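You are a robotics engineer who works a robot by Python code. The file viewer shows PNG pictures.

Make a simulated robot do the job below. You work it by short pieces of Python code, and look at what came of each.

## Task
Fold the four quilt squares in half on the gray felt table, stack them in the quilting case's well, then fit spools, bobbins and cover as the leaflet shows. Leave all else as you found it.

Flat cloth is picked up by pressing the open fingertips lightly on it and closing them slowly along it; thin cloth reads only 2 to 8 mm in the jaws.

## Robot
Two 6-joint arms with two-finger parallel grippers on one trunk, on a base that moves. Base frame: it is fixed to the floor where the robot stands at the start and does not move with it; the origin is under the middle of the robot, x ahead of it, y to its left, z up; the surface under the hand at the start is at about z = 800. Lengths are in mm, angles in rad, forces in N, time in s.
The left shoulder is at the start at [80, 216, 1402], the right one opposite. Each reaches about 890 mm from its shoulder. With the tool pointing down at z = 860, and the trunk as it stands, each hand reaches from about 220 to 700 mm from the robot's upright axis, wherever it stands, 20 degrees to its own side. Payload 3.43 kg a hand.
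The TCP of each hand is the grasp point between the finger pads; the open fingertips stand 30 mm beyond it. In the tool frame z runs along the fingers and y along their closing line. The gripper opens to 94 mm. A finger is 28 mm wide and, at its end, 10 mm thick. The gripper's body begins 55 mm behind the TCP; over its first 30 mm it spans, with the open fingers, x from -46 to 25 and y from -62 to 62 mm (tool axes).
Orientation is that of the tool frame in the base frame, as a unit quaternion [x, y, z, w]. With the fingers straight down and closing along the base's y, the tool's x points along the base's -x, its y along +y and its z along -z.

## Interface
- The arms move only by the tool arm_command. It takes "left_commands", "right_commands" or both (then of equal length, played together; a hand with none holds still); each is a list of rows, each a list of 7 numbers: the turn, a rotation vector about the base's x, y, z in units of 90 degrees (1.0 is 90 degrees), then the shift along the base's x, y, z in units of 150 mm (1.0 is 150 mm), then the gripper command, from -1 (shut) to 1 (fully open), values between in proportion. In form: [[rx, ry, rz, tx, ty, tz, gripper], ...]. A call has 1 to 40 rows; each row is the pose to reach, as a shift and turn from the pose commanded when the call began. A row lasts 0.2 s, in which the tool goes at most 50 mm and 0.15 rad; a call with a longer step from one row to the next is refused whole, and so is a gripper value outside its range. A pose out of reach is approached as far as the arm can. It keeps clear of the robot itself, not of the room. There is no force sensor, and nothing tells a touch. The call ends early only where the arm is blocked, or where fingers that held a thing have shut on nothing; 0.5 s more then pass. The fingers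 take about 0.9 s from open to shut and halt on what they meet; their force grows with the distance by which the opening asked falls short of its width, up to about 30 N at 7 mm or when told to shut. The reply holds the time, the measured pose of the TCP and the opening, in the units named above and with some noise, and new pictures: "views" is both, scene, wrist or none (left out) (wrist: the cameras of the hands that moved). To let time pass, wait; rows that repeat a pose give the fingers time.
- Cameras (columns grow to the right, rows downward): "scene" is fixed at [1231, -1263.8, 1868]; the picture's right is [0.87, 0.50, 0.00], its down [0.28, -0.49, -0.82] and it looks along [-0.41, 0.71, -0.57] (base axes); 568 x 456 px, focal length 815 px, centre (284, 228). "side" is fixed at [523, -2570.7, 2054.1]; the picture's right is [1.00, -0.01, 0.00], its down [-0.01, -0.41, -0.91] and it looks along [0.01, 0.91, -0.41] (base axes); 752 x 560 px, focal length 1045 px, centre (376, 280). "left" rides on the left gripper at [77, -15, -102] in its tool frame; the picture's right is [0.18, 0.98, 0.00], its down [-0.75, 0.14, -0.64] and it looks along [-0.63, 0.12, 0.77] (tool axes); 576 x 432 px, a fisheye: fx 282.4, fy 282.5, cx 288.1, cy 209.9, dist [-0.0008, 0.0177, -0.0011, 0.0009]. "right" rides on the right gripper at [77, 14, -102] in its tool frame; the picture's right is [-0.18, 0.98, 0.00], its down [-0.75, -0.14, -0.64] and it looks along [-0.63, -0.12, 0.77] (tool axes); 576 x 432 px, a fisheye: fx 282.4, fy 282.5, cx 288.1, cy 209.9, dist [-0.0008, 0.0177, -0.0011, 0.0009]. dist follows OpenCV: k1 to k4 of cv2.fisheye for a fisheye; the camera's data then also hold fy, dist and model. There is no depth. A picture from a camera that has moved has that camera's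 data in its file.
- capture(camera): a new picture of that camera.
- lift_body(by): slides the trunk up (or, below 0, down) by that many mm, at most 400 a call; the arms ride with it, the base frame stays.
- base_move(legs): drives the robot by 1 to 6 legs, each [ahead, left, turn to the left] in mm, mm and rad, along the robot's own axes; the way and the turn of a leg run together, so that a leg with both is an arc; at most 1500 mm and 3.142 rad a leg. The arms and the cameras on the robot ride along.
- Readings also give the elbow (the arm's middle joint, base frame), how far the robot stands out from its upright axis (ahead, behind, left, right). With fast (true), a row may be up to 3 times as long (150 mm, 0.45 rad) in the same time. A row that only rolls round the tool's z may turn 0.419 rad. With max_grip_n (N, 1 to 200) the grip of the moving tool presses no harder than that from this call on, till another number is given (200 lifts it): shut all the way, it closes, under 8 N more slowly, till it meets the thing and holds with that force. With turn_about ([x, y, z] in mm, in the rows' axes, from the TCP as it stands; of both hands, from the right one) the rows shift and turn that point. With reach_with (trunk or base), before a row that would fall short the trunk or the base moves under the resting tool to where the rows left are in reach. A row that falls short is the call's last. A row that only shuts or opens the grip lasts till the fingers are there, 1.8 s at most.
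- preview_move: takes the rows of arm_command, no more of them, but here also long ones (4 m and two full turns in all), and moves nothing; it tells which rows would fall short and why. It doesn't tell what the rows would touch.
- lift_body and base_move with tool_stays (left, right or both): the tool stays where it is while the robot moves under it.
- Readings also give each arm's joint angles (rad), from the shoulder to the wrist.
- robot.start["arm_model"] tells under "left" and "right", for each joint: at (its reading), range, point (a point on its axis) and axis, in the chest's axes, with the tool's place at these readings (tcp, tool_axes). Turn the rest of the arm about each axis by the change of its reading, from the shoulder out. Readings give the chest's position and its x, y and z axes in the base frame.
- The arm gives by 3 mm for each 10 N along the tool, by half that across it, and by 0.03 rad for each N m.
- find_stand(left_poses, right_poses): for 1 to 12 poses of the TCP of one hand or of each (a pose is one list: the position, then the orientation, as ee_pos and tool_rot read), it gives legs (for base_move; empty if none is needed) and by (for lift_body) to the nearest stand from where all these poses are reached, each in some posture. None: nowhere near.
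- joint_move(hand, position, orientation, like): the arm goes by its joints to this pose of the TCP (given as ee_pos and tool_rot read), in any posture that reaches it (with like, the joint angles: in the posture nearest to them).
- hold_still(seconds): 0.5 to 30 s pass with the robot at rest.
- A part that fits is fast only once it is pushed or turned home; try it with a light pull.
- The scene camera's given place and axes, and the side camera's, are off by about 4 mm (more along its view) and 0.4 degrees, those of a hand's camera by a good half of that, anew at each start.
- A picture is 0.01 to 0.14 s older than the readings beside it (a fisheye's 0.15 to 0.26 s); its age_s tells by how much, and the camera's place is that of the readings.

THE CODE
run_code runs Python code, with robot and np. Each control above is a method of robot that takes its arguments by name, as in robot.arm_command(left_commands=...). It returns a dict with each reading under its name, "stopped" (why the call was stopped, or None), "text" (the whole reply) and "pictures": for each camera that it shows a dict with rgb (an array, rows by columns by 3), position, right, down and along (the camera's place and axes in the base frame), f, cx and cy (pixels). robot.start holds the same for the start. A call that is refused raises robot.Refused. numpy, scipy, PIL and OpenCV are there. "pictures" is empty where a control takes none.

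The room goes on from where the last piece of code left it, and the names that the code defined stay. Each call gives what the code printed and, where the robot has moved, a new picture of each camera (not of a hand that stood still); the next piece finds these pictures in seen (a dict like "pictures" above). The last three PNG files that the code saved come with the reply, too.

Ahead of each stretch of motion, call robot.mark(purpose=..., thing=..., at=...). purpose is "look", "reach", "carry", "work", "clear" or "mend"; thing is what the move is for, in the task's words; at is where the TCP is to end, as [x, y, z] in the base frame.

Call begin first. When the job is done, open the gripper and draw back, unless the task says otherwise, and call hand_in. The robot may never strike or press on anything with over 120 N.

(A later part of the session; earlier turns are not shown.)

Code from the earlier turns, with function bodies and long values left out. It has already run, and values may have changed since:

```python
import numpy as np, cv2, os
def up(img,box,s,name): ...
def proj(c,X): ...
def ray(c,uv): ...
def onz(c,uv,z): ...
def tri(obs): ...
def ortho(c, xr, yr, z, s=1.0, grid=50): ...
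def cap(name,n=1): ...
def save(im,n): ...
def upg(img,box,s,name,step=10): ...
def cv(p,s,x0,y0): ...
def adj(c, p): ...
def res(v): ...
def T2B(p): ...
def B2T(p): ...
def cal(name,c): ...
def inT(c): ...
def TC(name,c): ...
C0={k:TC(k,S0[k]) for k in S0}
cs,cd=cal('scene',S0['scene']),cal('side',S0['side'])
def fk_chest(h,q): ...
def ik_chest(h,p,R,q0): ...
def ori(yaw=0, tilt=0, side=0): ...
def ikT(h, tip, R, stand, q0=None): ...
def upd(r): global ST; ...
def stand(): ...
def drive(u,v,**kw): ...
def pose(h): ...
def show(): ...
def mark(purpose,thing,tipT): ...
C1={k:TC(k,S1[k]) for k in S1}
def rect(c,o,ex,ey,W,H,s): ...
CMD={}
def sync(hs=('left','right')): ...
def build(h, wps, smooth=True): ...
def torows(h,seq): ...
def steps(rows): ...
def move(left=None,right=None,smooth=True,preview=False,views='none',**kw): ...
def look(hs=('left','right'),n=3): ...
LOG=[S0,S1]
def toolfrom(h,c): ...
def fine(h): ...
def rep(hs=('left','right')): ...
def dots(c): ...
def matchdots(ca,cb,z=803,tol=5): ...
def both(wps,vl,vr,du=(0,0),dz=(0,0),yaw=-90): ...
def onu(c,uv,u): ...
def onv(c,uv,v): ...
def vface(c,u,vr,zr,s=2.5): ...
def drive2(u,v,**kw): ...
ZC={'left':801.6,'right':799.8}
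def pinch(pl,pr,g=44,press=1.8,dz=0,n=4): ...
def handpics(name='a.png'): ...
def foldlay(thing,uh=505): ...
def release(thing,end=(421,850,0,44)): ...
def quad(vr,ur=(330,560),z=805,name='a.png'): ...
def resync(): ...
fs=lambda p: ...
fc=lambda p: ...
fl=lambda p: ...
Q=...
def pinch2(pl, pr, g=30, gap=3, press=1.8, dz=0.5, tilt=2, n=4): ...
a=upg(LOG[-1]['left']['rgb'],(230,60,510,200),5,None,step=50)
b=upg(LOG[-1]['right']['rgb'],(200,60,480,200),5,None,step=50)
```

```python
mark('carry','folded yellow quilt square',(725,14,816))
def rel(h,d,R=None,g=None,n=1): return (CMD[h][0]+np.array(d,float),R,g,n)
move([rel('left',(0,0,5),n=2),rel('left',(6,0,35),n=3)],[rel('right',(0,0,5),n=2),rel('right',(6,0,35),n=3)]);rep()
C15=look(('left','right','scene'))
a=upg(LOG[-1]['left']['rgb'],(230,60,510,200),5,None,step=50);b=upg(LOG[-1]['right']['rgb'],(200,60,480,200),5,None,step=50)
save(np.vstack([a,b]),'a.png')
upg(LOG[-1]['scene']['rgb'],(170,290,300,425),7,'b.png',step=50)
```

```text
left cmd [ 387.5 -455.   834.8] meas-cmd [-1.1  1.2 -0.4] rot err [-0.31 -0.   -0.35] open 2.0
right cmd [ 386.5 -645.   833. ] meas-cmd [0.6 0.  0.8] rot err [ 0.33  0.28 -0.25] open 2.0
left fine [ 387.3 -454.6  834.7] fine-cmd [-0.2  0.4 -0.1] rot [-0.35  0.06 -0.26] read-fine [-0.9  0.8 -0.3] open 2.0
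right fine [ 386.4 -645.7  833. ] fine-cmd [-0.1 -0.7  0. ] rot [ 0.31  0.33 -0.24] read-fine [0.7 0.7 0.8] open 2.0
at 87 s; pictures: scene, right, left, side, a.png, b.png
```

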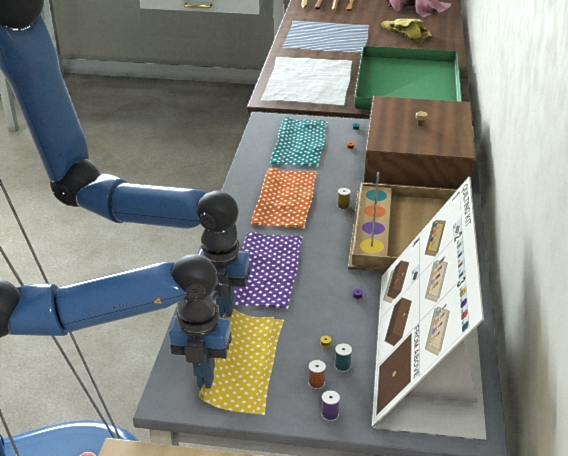

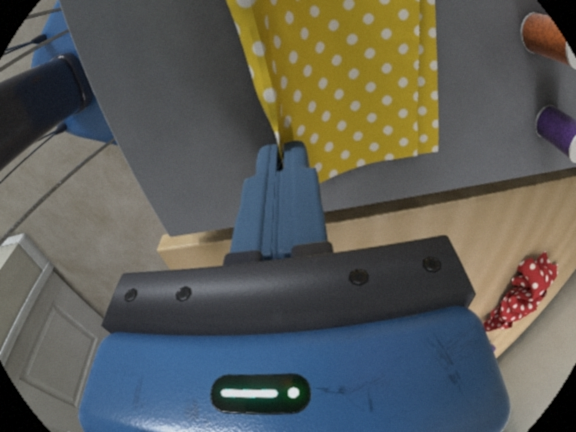

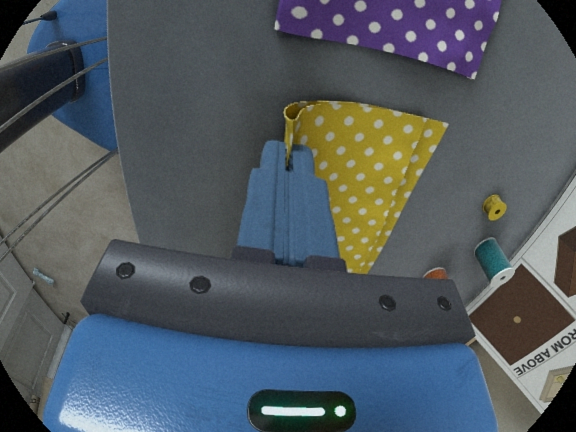

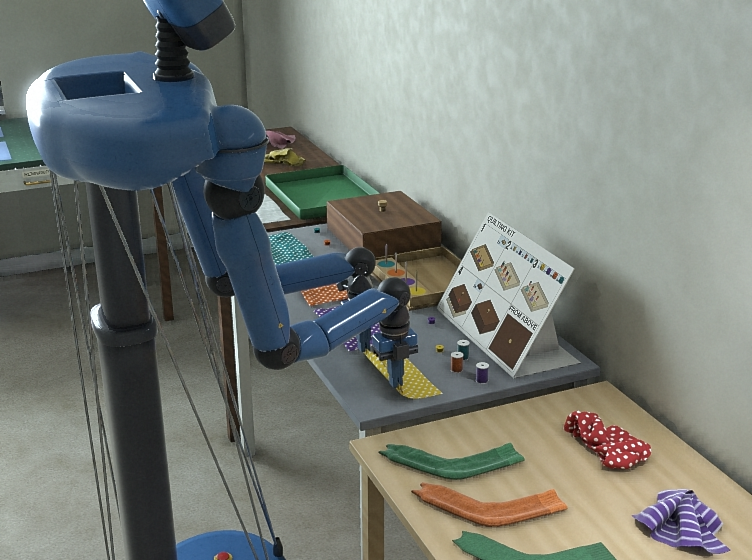

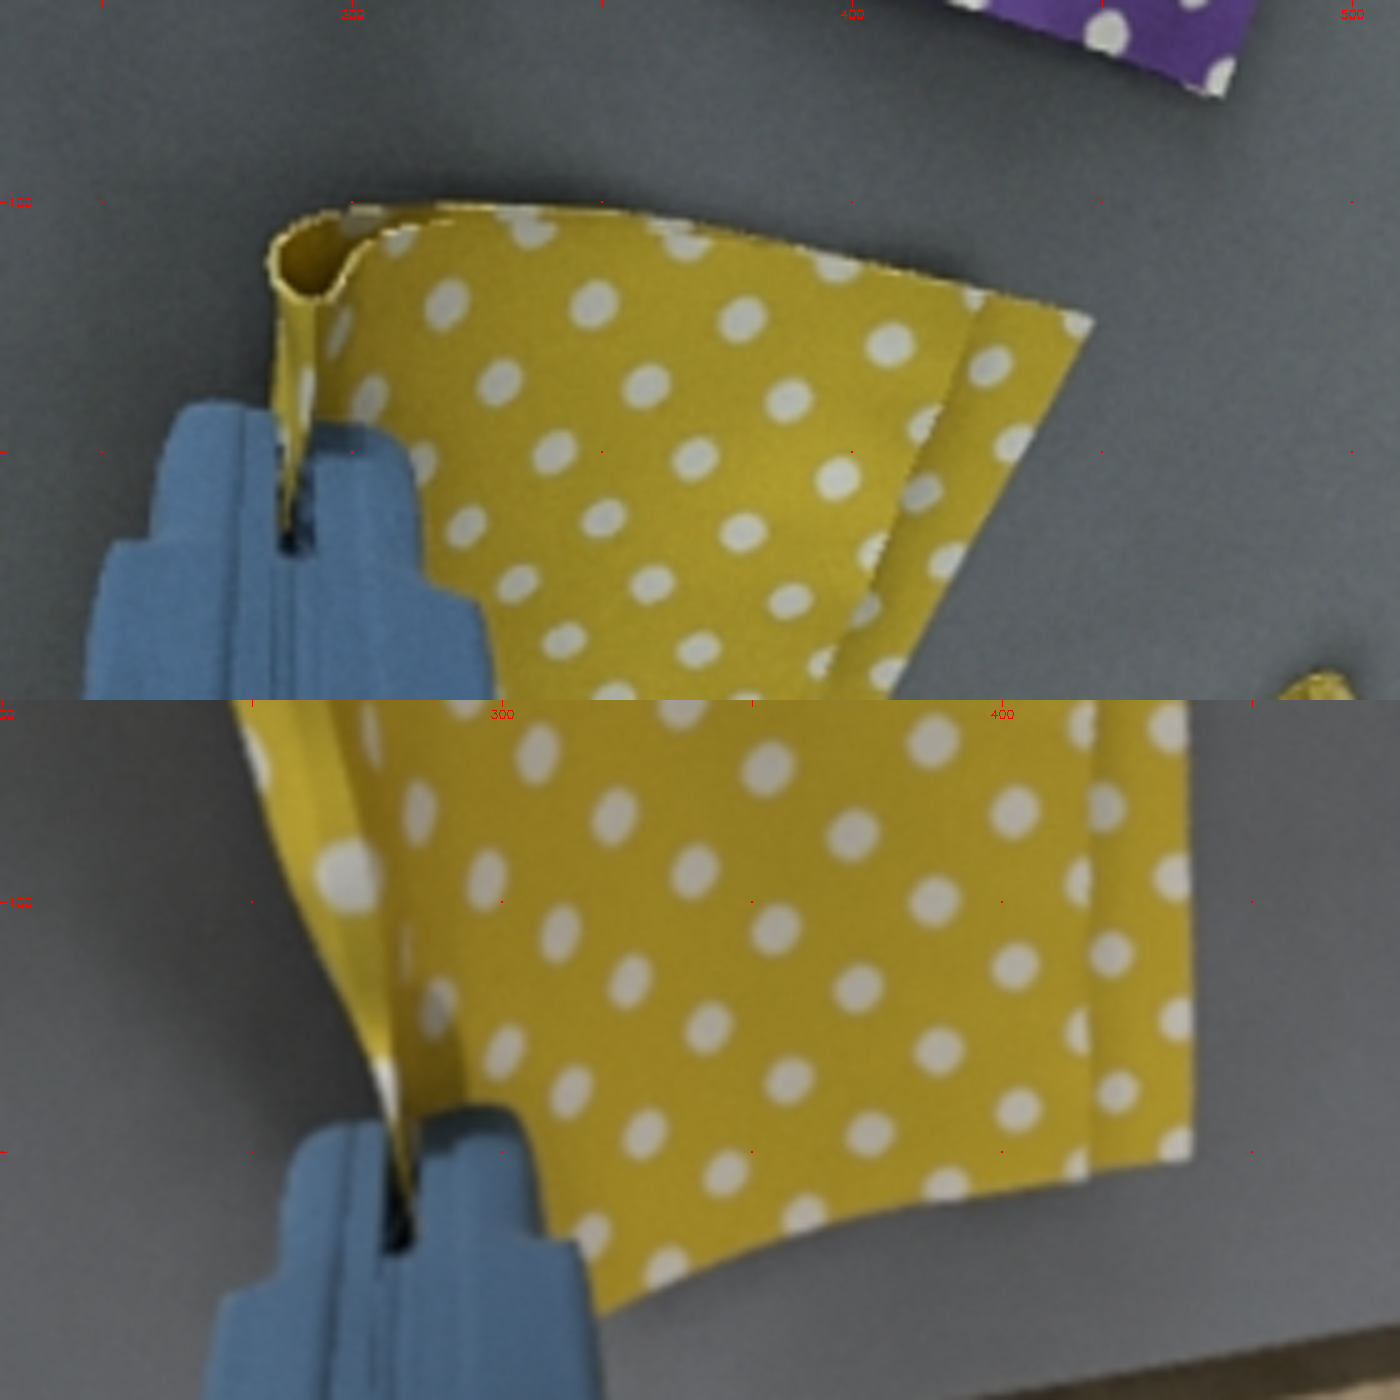

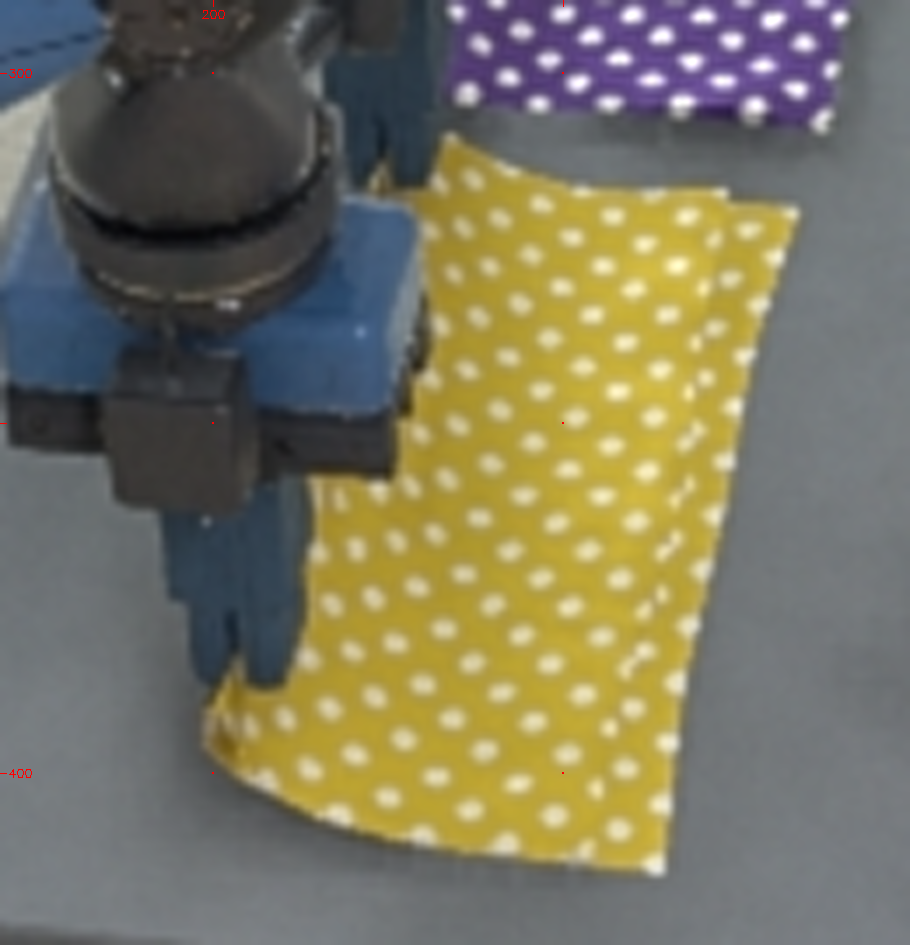

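```python
mark('mend','folded yellow quilt square',(384,-455,802))
W={}
for h in('left','right'):
    p,R=CMD[h];z=ZC[h]+0.5;u=p[0]-10
    W[h]=[((u,p[1],z+6),R,0,3),((u,p[1],z-0.6),R,0,2),((u,p[1],z-0.8),R,0,1),((u+1,p[1],z-0.9),R,7,1),((u+7.5,p[1],z-1.0),R,32,5),((u+8.5,p[1],z-1.0),R,32,1)]
move(W['left'],W['right'],smooth=False);rep()
def closeups():
    C=look(('left','right','scene'))
    a=upg(LOG[-1]['left']['rgb'],(230,60,510,200),5,None,step=50);b=upg(LOG[-1]['right']['rgb'],(200,60,480,200),5,None,step=50)
    save(np.vstack([a,b]),'a.png');return C
C16=closeups()
save(np.hstack([ortho(C16[k],(340,540),(-700,-390),805,2.2) for k in('left','right')]),'b.png')
```

```text
left cmd [ 386.  -455.   801.1] meas-cmd [-1.6  0.6  0.2] rot err [-0.4  -0.07 -0.61] open 31.5
right cmd [ 385.  -645.   799.3] meas-cmd [0.4 0.4 1.3] rot err [ 0.26  0.38 -0.19] open 31.8
left fine [ 385.2 -455.2  801.5] fine-cmd [-0.8 -0.2  0.4] rot [-0.41 -0.02 -0.38] read-fine [-0.8  0.9 -0.2] open 31.5
right fine [ 384.7 -645.3  799.8] fine-cmd [-0.3 -0.3  0.5] rot [ 0.26  0.44 -0.27] read-fine [0.7 0.7 0.8] open 31.8
at 90 s; pictures: scene, right, left, side, a.png, b.png
```

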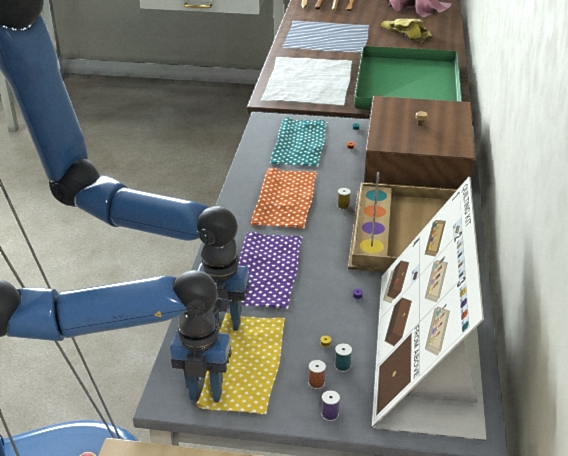

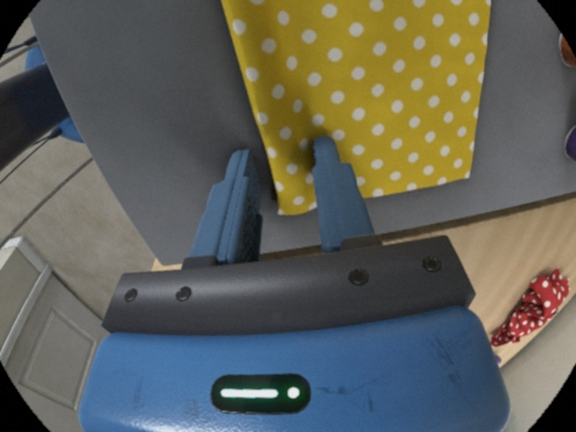

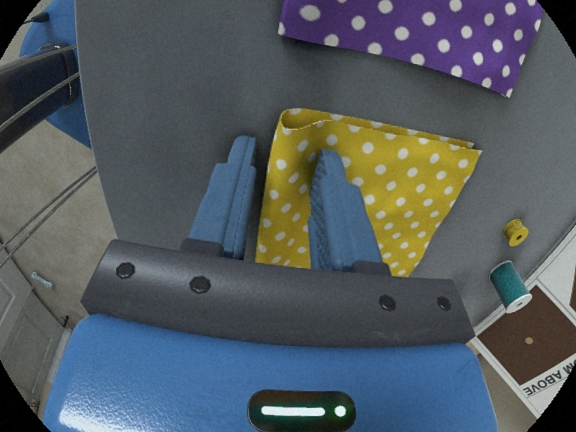

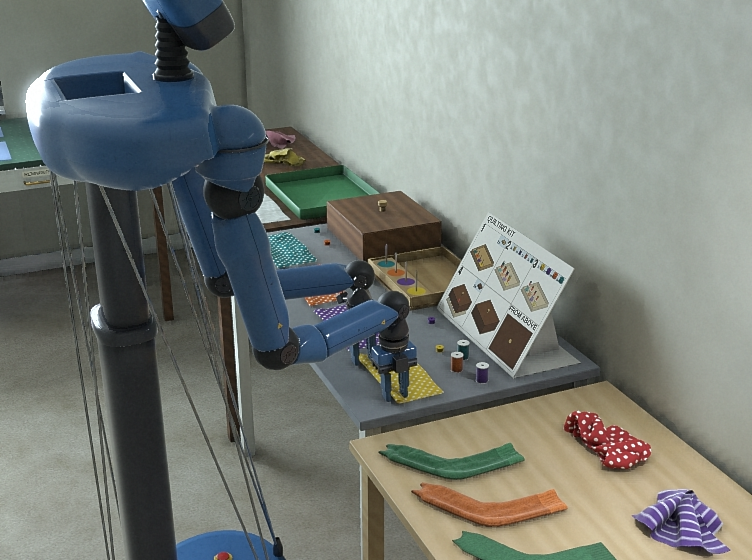

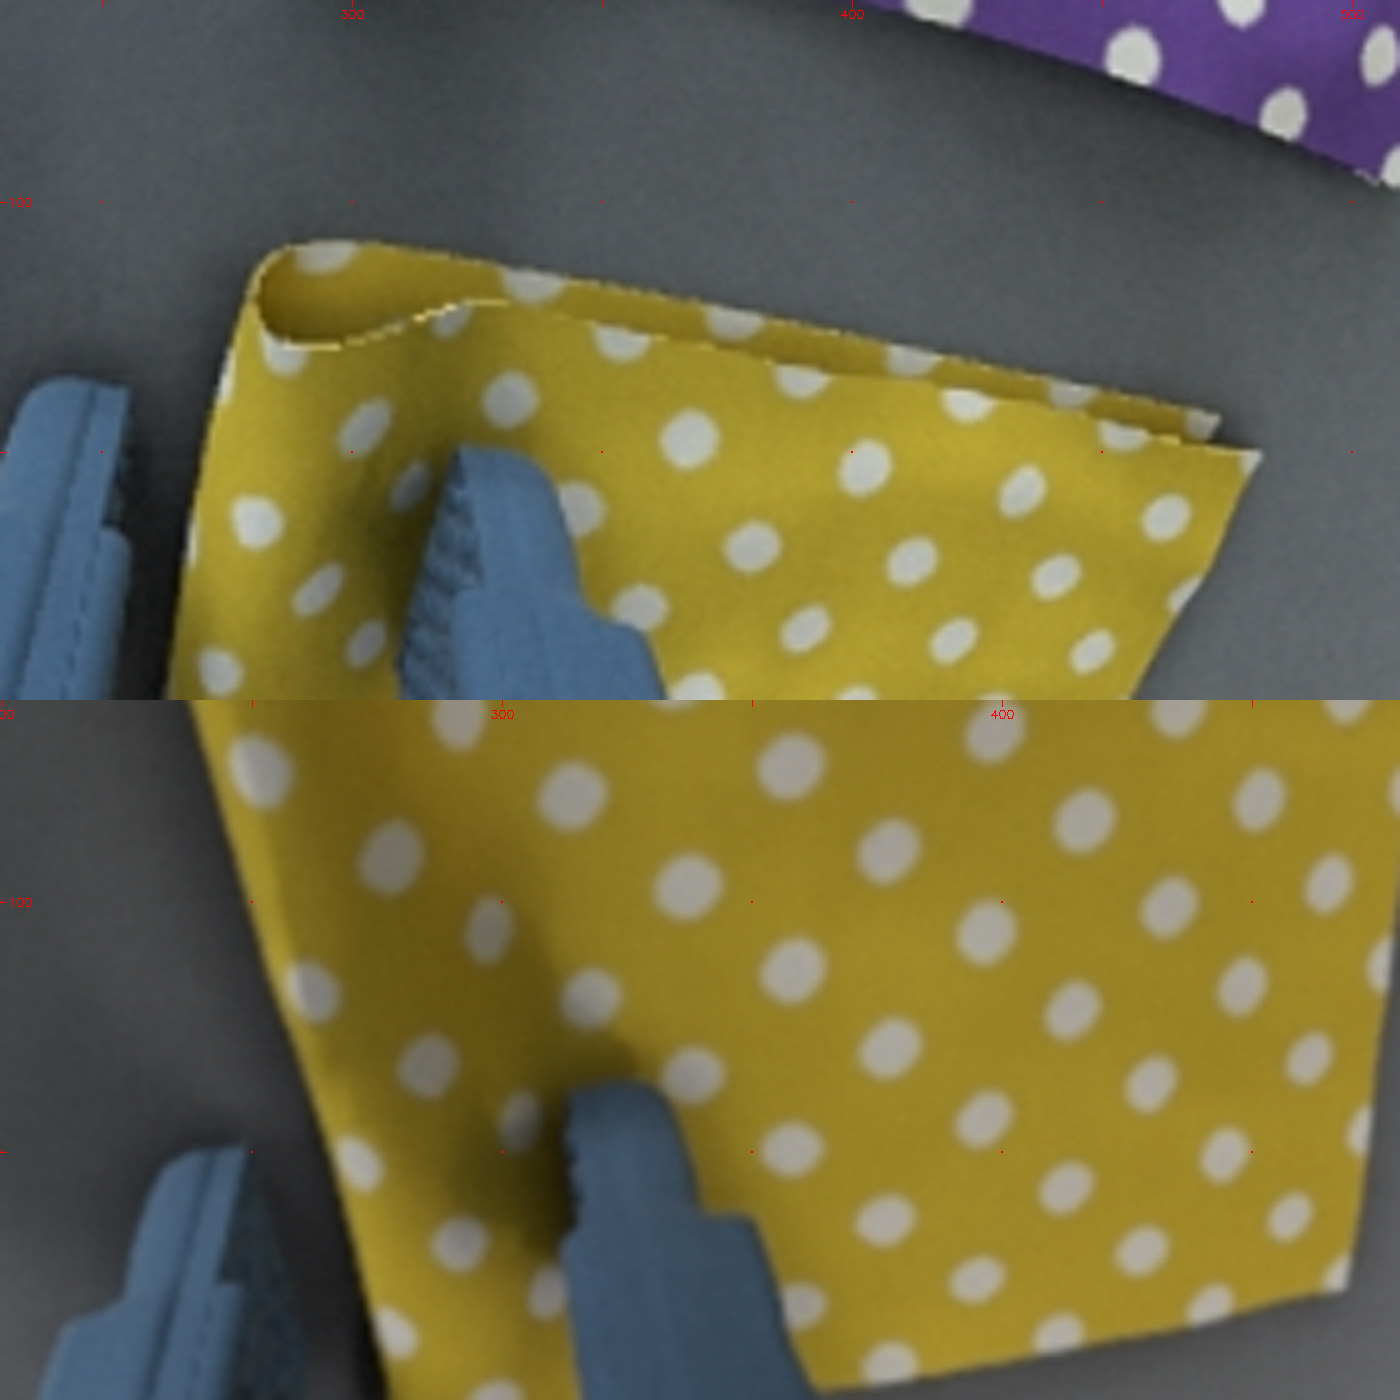

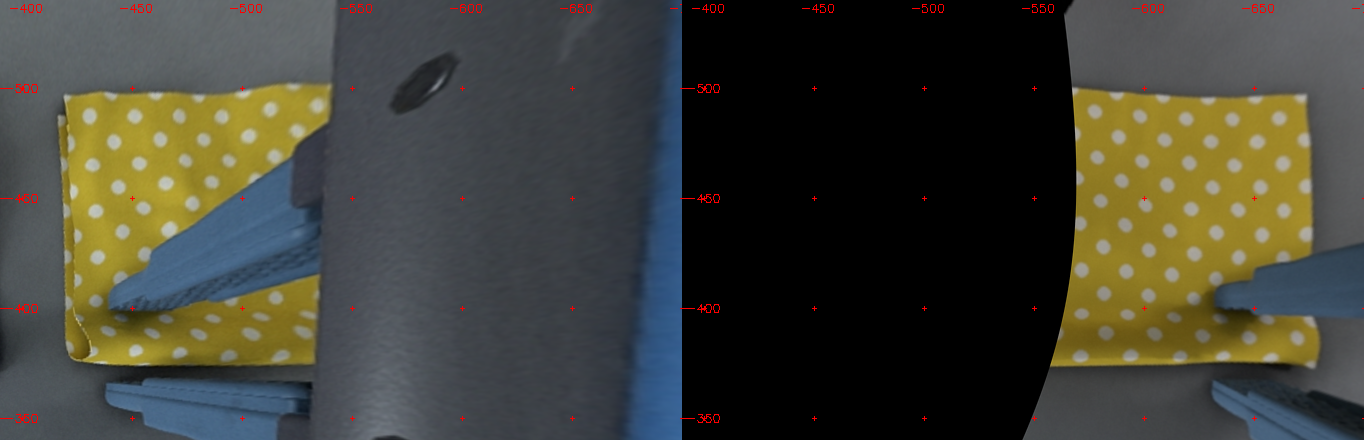

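```python
def sweep(h,g0,drag=0.,n=6,p=None,R=None):
    # close from g0 while the hand follows, so that the far finger stands still (less 'drag')
    if p is None: p,R=CMD[h]
    tot=(g0-2)/2-drag;out=[]
    for i in range(1,n+2):
        out.append(((p[0]+tot*max(i-1,0)/n,p[1],p[2]-0.02*i),R,max(g0*(1-i/n),0),1))
    return out
mark('reach','folded yellow quilt square',(398,-455,802))
W={h:sweep(h,32,2) for h in('left','right')}
for h in W:
    p=np.array(W[h][-1][0]);W[h]+=[(p+[0,0,0.5],None,0,1),(p+[0,0,5],None,0,2),(p+[4,0,34],None,0,3)]
move(W['left'],W['right'],smooth=False);rep()
C17=closeups()
```

```text
left cmd [ 403. -455.  835.] meas-cmd [-1.1  0.7 -0.1] rot err [-0.18  0.22 -0.51] open 2.0
right cmd [ 402.  -645.   833.2] meas-cmd [0.6 0.6 1. ] rot err [ 0.36  0.44 -0.25] open 2.0
left fine [ 402.7 -455.1  835.1] fine-cmd [-0.3 -0.1  0.1] rot [-0.13  0.22 -0.33] read-fine [-0.8  0.8 -0.3] open 2.0
right fine [ 401.8 -645.1  833.4] fine-cmd [-0.2 -0.1  0.2] rot [ 0.34  0.37 -0.27] read-fine [0.8 0.7 0.7] open 2.0
at 94 s; pictures: scene, right, left, side, a.png
```

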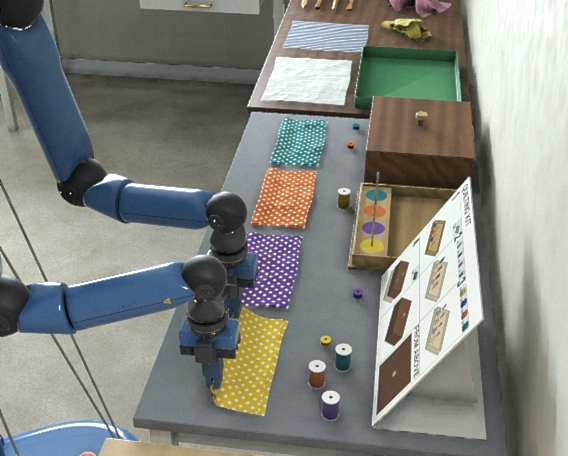

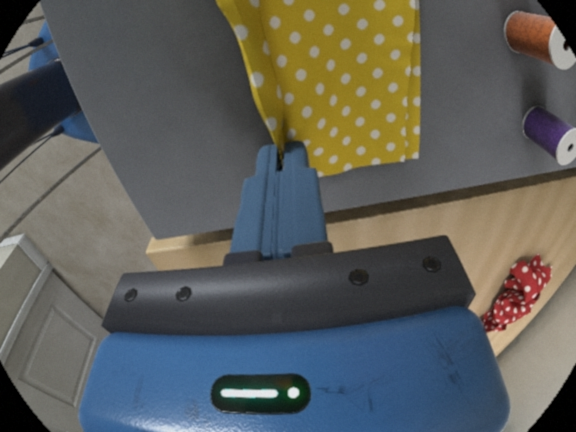

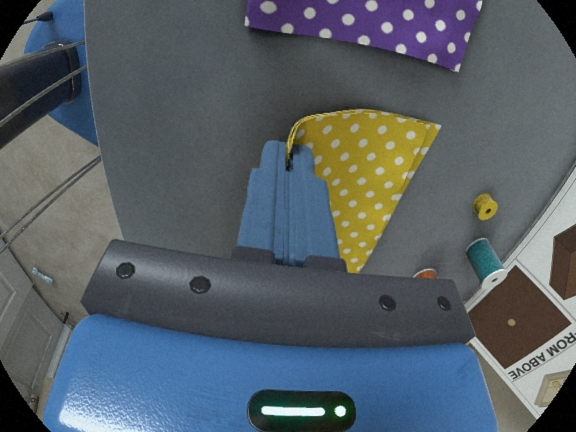

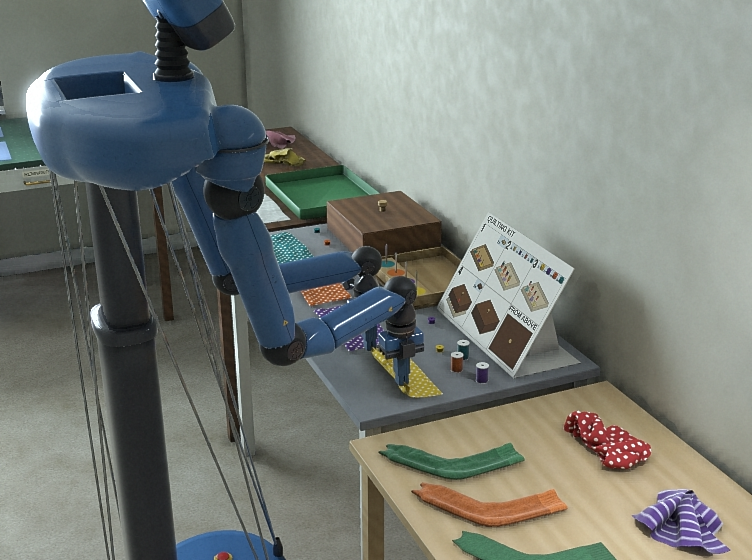

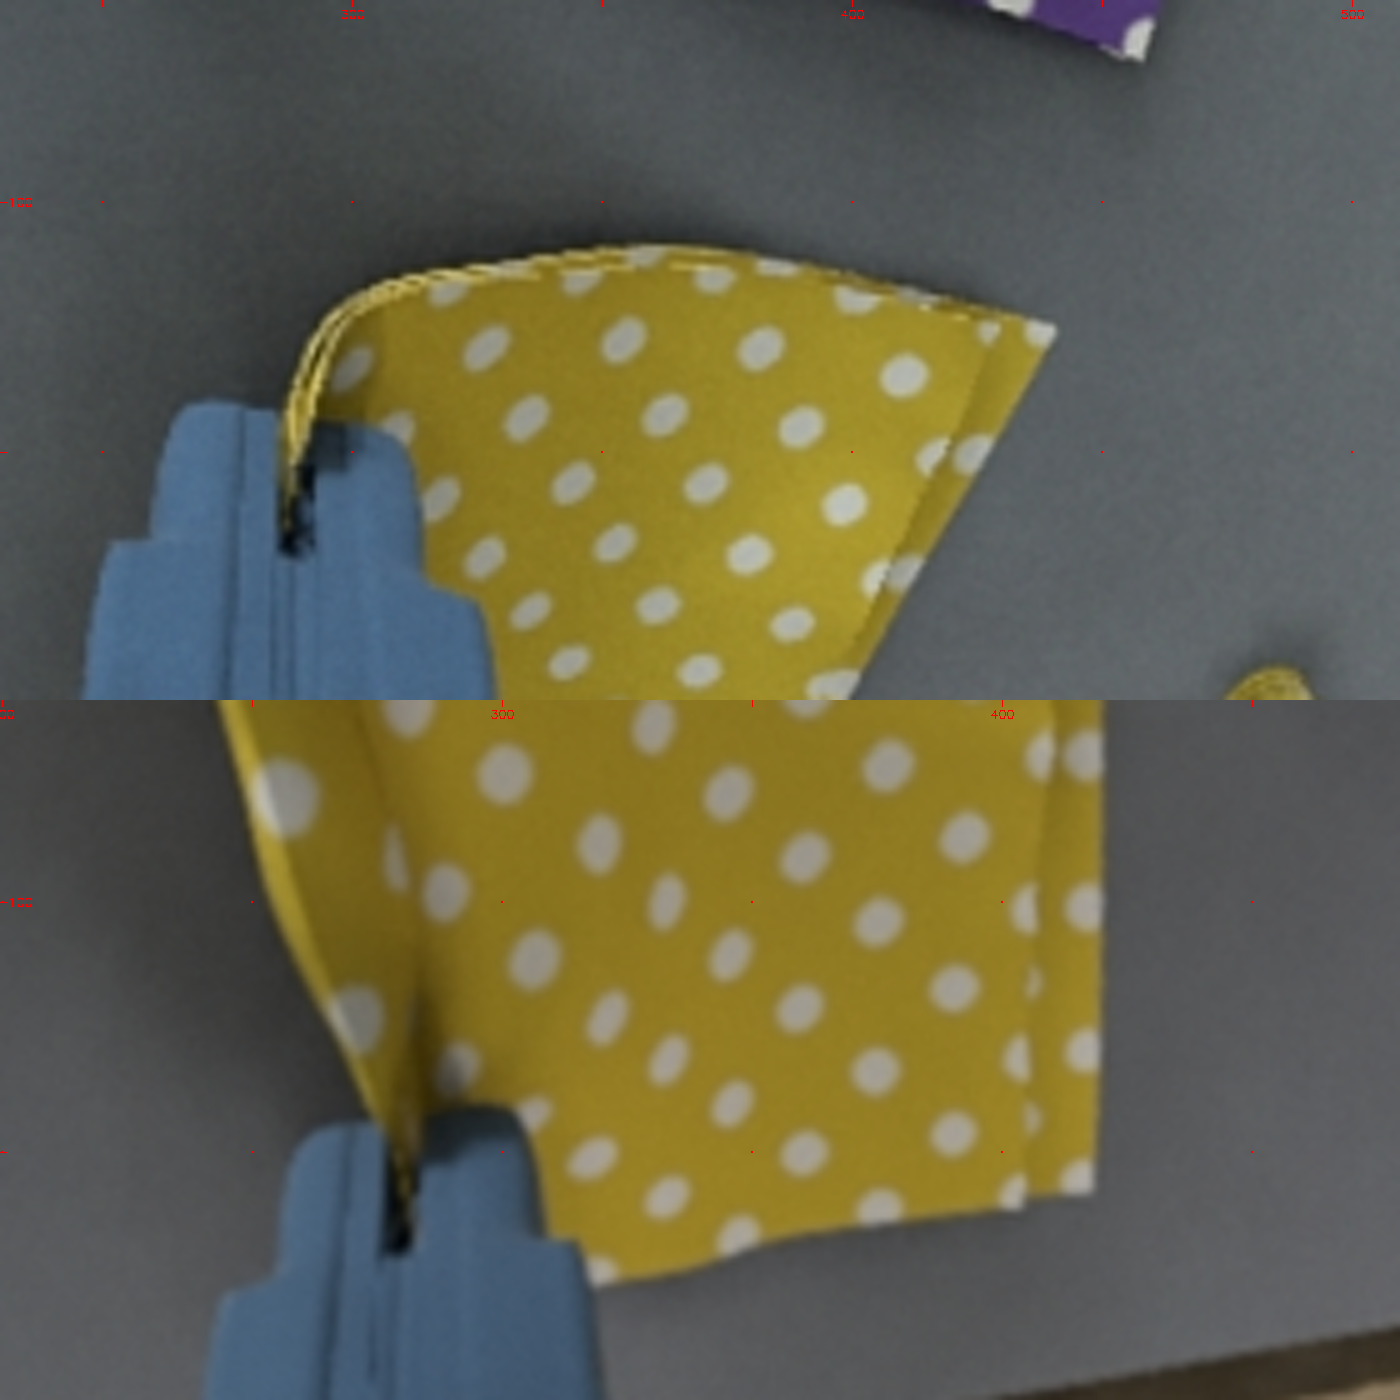

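```python
mark('carry','folded yellow quilt square',(725,14,816))
L,R_=both([(408,900,8,0,3),(402,978,17,0,4)],-455,-645,dz=(0.8,-0.5))
move(L,R_);rep()
C18=look(('left','right','scene','side'))
a=upg(LOG[-1]['scene']['rgb'],(160,220,290,400),5,None,step=50);b=upg(LOG[-1]['side']['rgb'],(330,240,460,420),5,None,step=50)
save(np.hstack([a,b]),'a.png')
upg(LOG[-1]['left']['rgb'],(230,20,400,190),5,'b.png',step=50)
```

```text
left cmd [ 402.  -455.   978.8] meas-cmd [-2.1  0.5  0.1] rot err [-0.03  0.29 -0.51] open 2.0
right cmd [ 402.  -645.   977.5] meas-cmd [0.4 0.3 0.5] rot err [0.24 0.38 0.05] open 2.0
left fine [ 400.7 -455.4  979.1] fine-cmd [-1.3 -0.4  0.3] rot [-0.21  0.29 -0.34] read-fine [-0.8  0.9 -0.2] open 2.0
right fine [ 401.5 -645.4  977.2] fine-cmd [-0.5 -0.4 -0.3] rot [0.18 0.43 0.01] read-fine [0.9 0.7 0.8] open 2.0
at 96 s; pictures: scene, right, left, side, a.png, b.png
```

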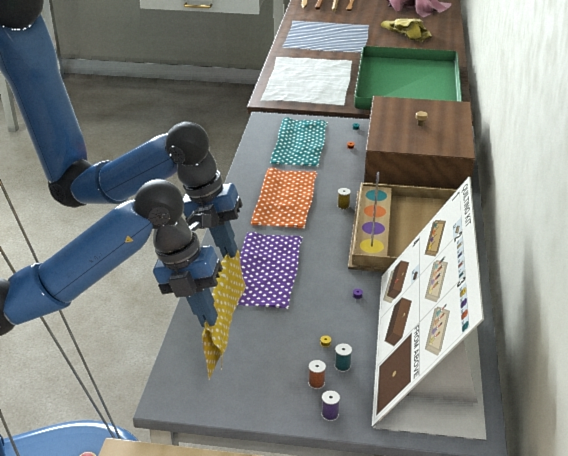

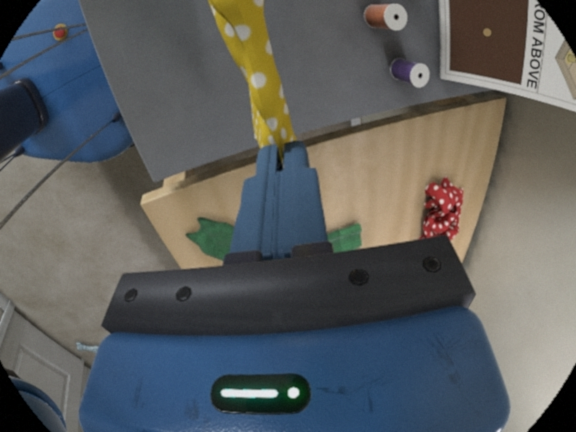

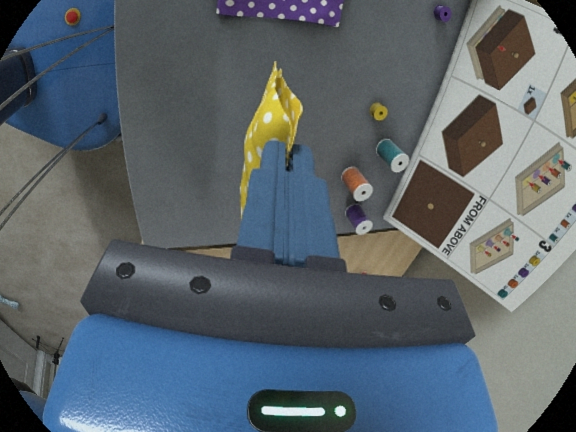

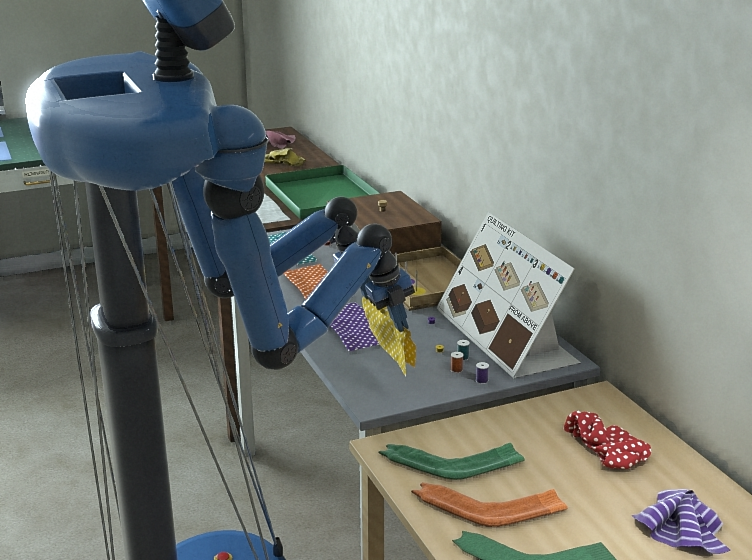

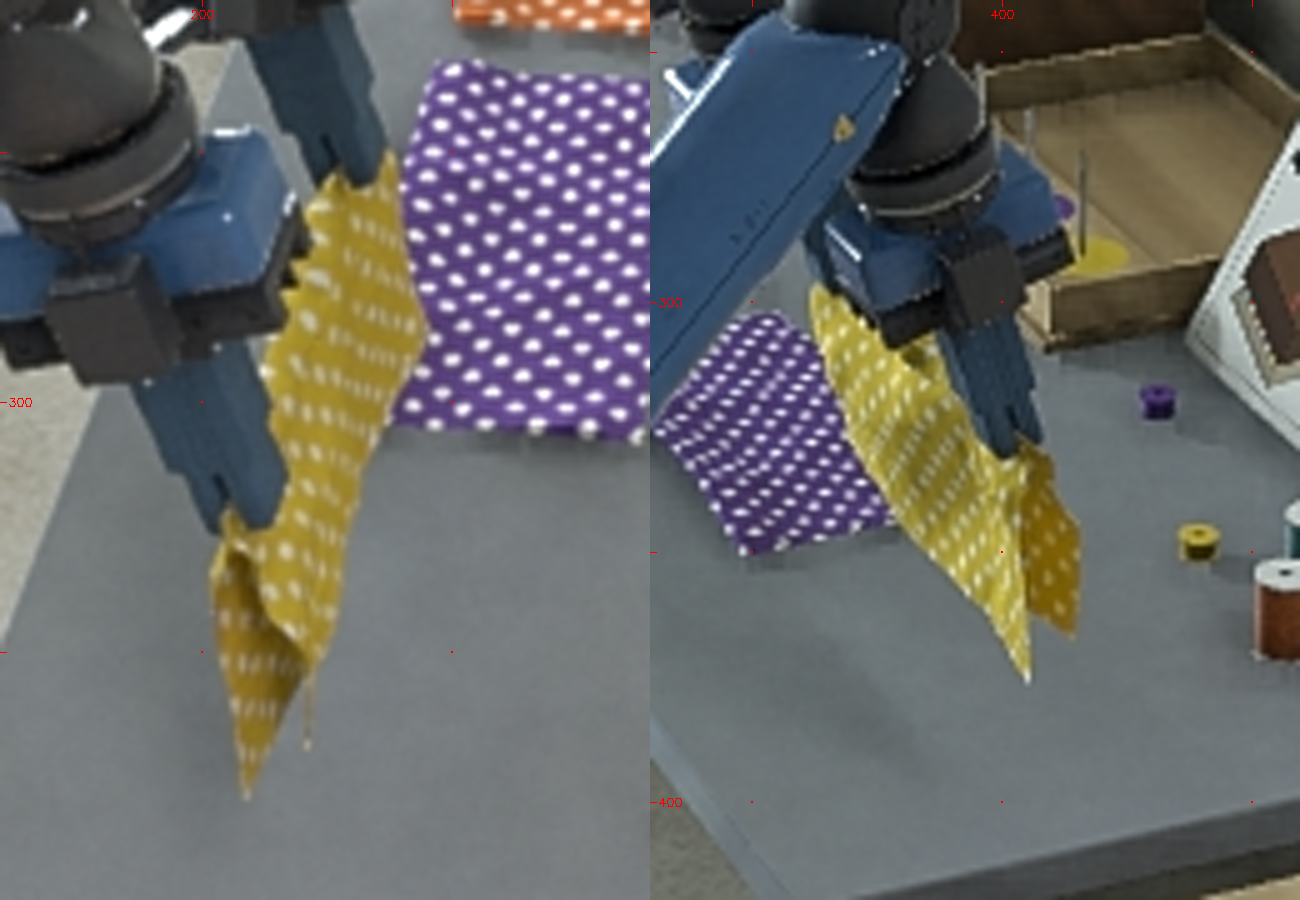

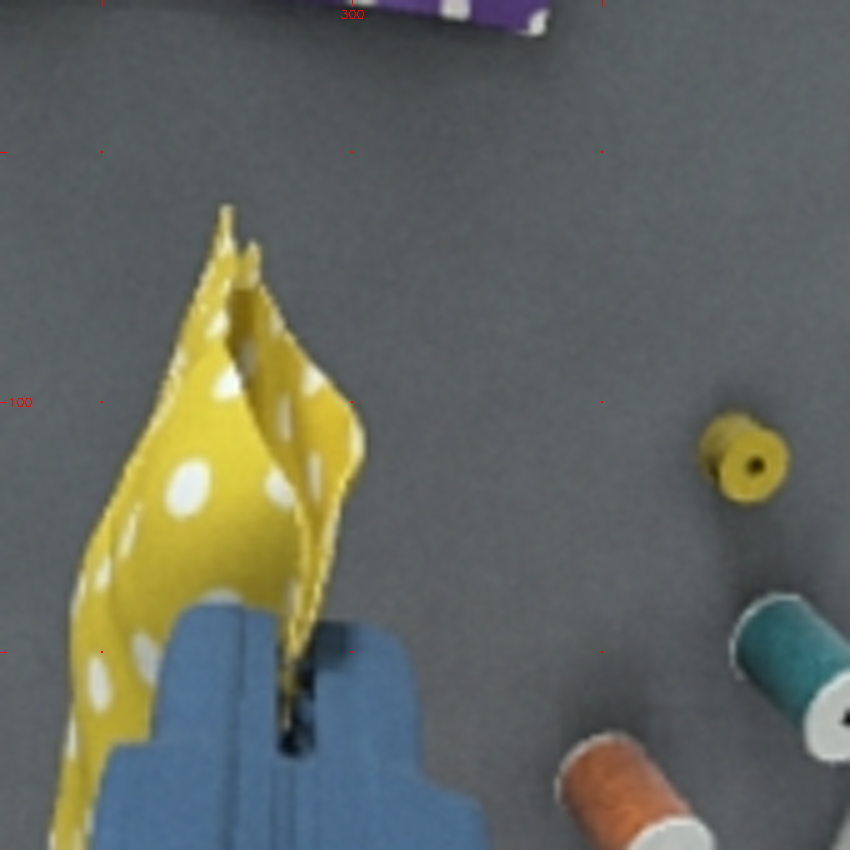

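```python
for a,b in[((247,797),(1028-650,683)),((307,748),(1073-650,638))]:
    print(tri([(C18['scene'],cv(a,5,160,220)),(C18['side'],cv(b,5,330,240))]))
for p in[(227,207),(254,243)]:
    for z in(855,862,870): print(z,onz(C18['left'],cv(p,5,230,20),z))
save(np.vstack([vface(C18['side'],400,(-720,-380),(830,1020)),vface(C18['scene'],404,(-720,-380),(830,1020))]),'a.png')
```

```text
(array([ 400.35, -667.37,  867.23]), [array([0.2, 0.6]), array([-0.3, -0.3])])
(array([ 422.34, -664.76,  887.2 ]), [array([0.7, 2.2]), array([-0.9, -1.3])])
855 [ 420.02 -423.19  855.  ]
862 [ 418.01 -421.86  862.  ]
870 [ 415.72 -420.34  870.  ]
855 [ 426.06 -429.34  855.  ]
862 [ 423.88 -427.84  862.  ]
870 [ 421.38 -426.12  870.  ]
at 96 s; pictures: a.png
```

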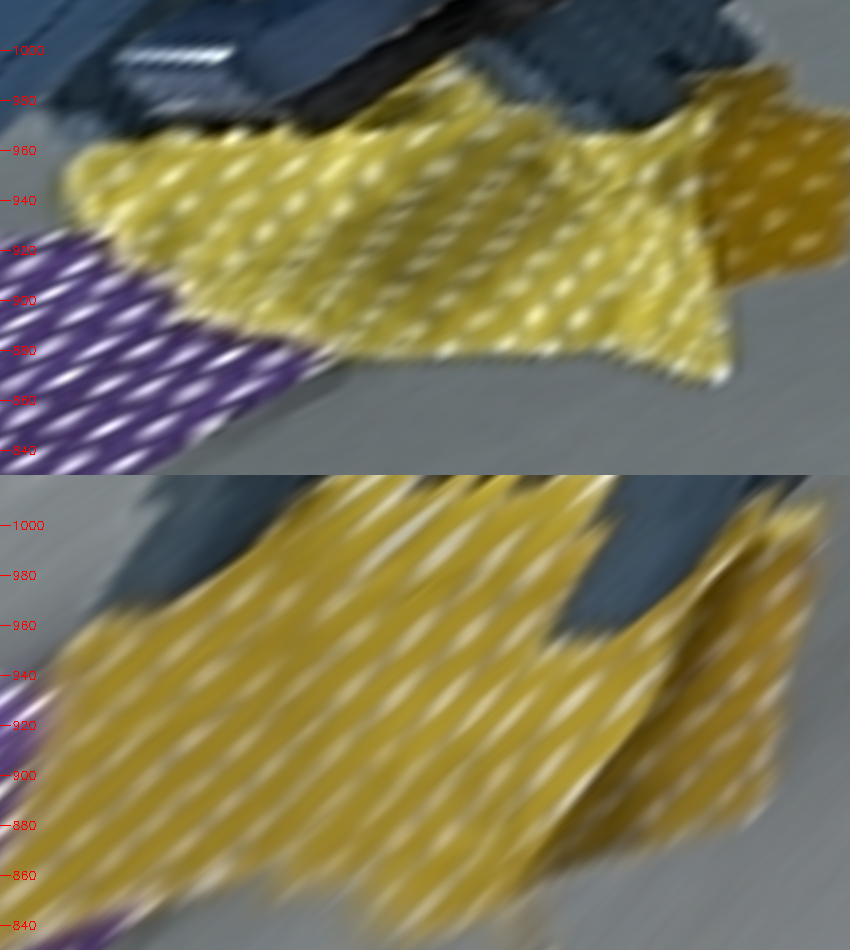

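```python
drive2(88,-76);resync();rep()
def overwell(ut=820,zt=952,vc=-80.5):
    W=np.linalg.norm((CMD['left'][0]-CMD['right'][0])[:2]);u0,z0=CMD['left'][0][0],CMD['left'][0][2]
    wps=[(u0+18,1016,19,0,2),(u0+70,1036,21,0,2),(735,1032,21,0,3),(ut-8,990,19,0,3),(ut,zt,17,0,3)]
    return both(wps,vc+W/2,vc-W/2,dz=(0.8,-0.5))
L,R_=overwell();move(L,R_,preview=True)
```

```text
stand (array([  82.09,  -65.63, 1402.2 ]), np.float64(0.4026497896151899))
left fine [560.9  21.7 979.2] fine-cmd [0.  0.  0.4] rot [-0.08  0.25 -0.47] read-fine [-0.8  0.9 -0.1] open 2.0
right fine [ 562.3 -168.4  977.4] fine-cmd [ 0.   0.  -0.1] rot [ 0.3   0.37 -0.1 ] read-fine [0.7 0.6 0.7] open 2.0
13 {'left_commands': (np.float64(37.1), np.float64(0.022)), 'right_commands': (np.float64(37.1), np.float64(0.022))}
every row is in reach
at 99 s; pictures: scene, right, left, side
```

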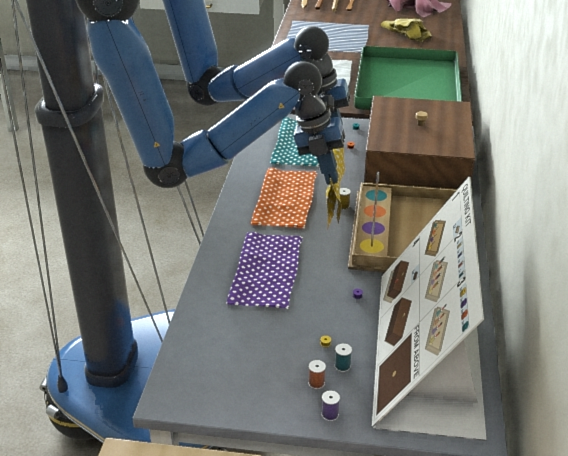

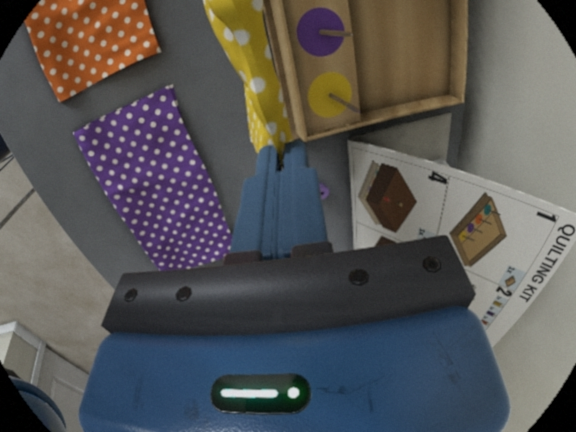

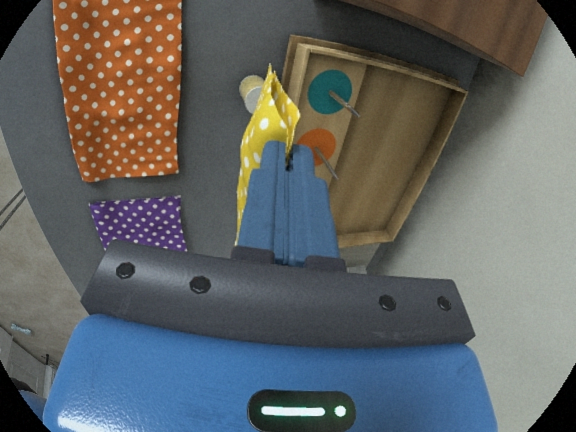

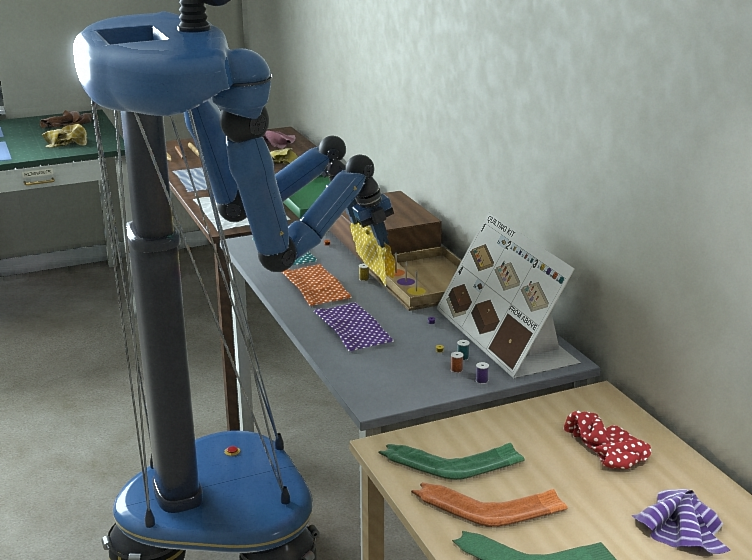

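```python
move(L,R_);rep()
C19=look(('left','right','scene','side'))
a=upg(LOG[-1]['scene']['rgb'],(340,100,490,280),5,None,step=50);b=upg(LOG[-1]['side']['rgb'],(350,150,500,330),5,None,step=50)
save(np.hstack([a,b]),'a.png')
a=ortho(C19['left'],(600,900),(-260,110),831,1.8);b=ortho(C19['right'],(600,900),(-260,110),831,1.8)
save(np.hstack([a,b]),'b.png')
```

```text
left cmd [820.   14.5 952.8] meas-cmd [ 0.6  1.9 -0.9] rot err [-0.26  0.09 -0.87] open 2.0
right cmd [ 820.  -175.5  951.5] meas-cmd [2.  1.9 0.3] rot err [ 0.22  0.48 -0.21] open 2.0
left fine [821.3  15.8 952.5] fine-cmd [ 1.3  1.2 -0.3] rot [-0.37  0.16 -0.56] read-fine [-0.7  0.7 -0.6] open 2.0
right fine [ 821.2 -174.2  951.2] fine-cmd [ 1.2  1.3 -0.3] rot [ 0.18  0.49 -0.21] read-fine [0.8 0.6 0.6] open 2.0
at 104 s; pictures: scene, right, left, side, a.png, b.png
```

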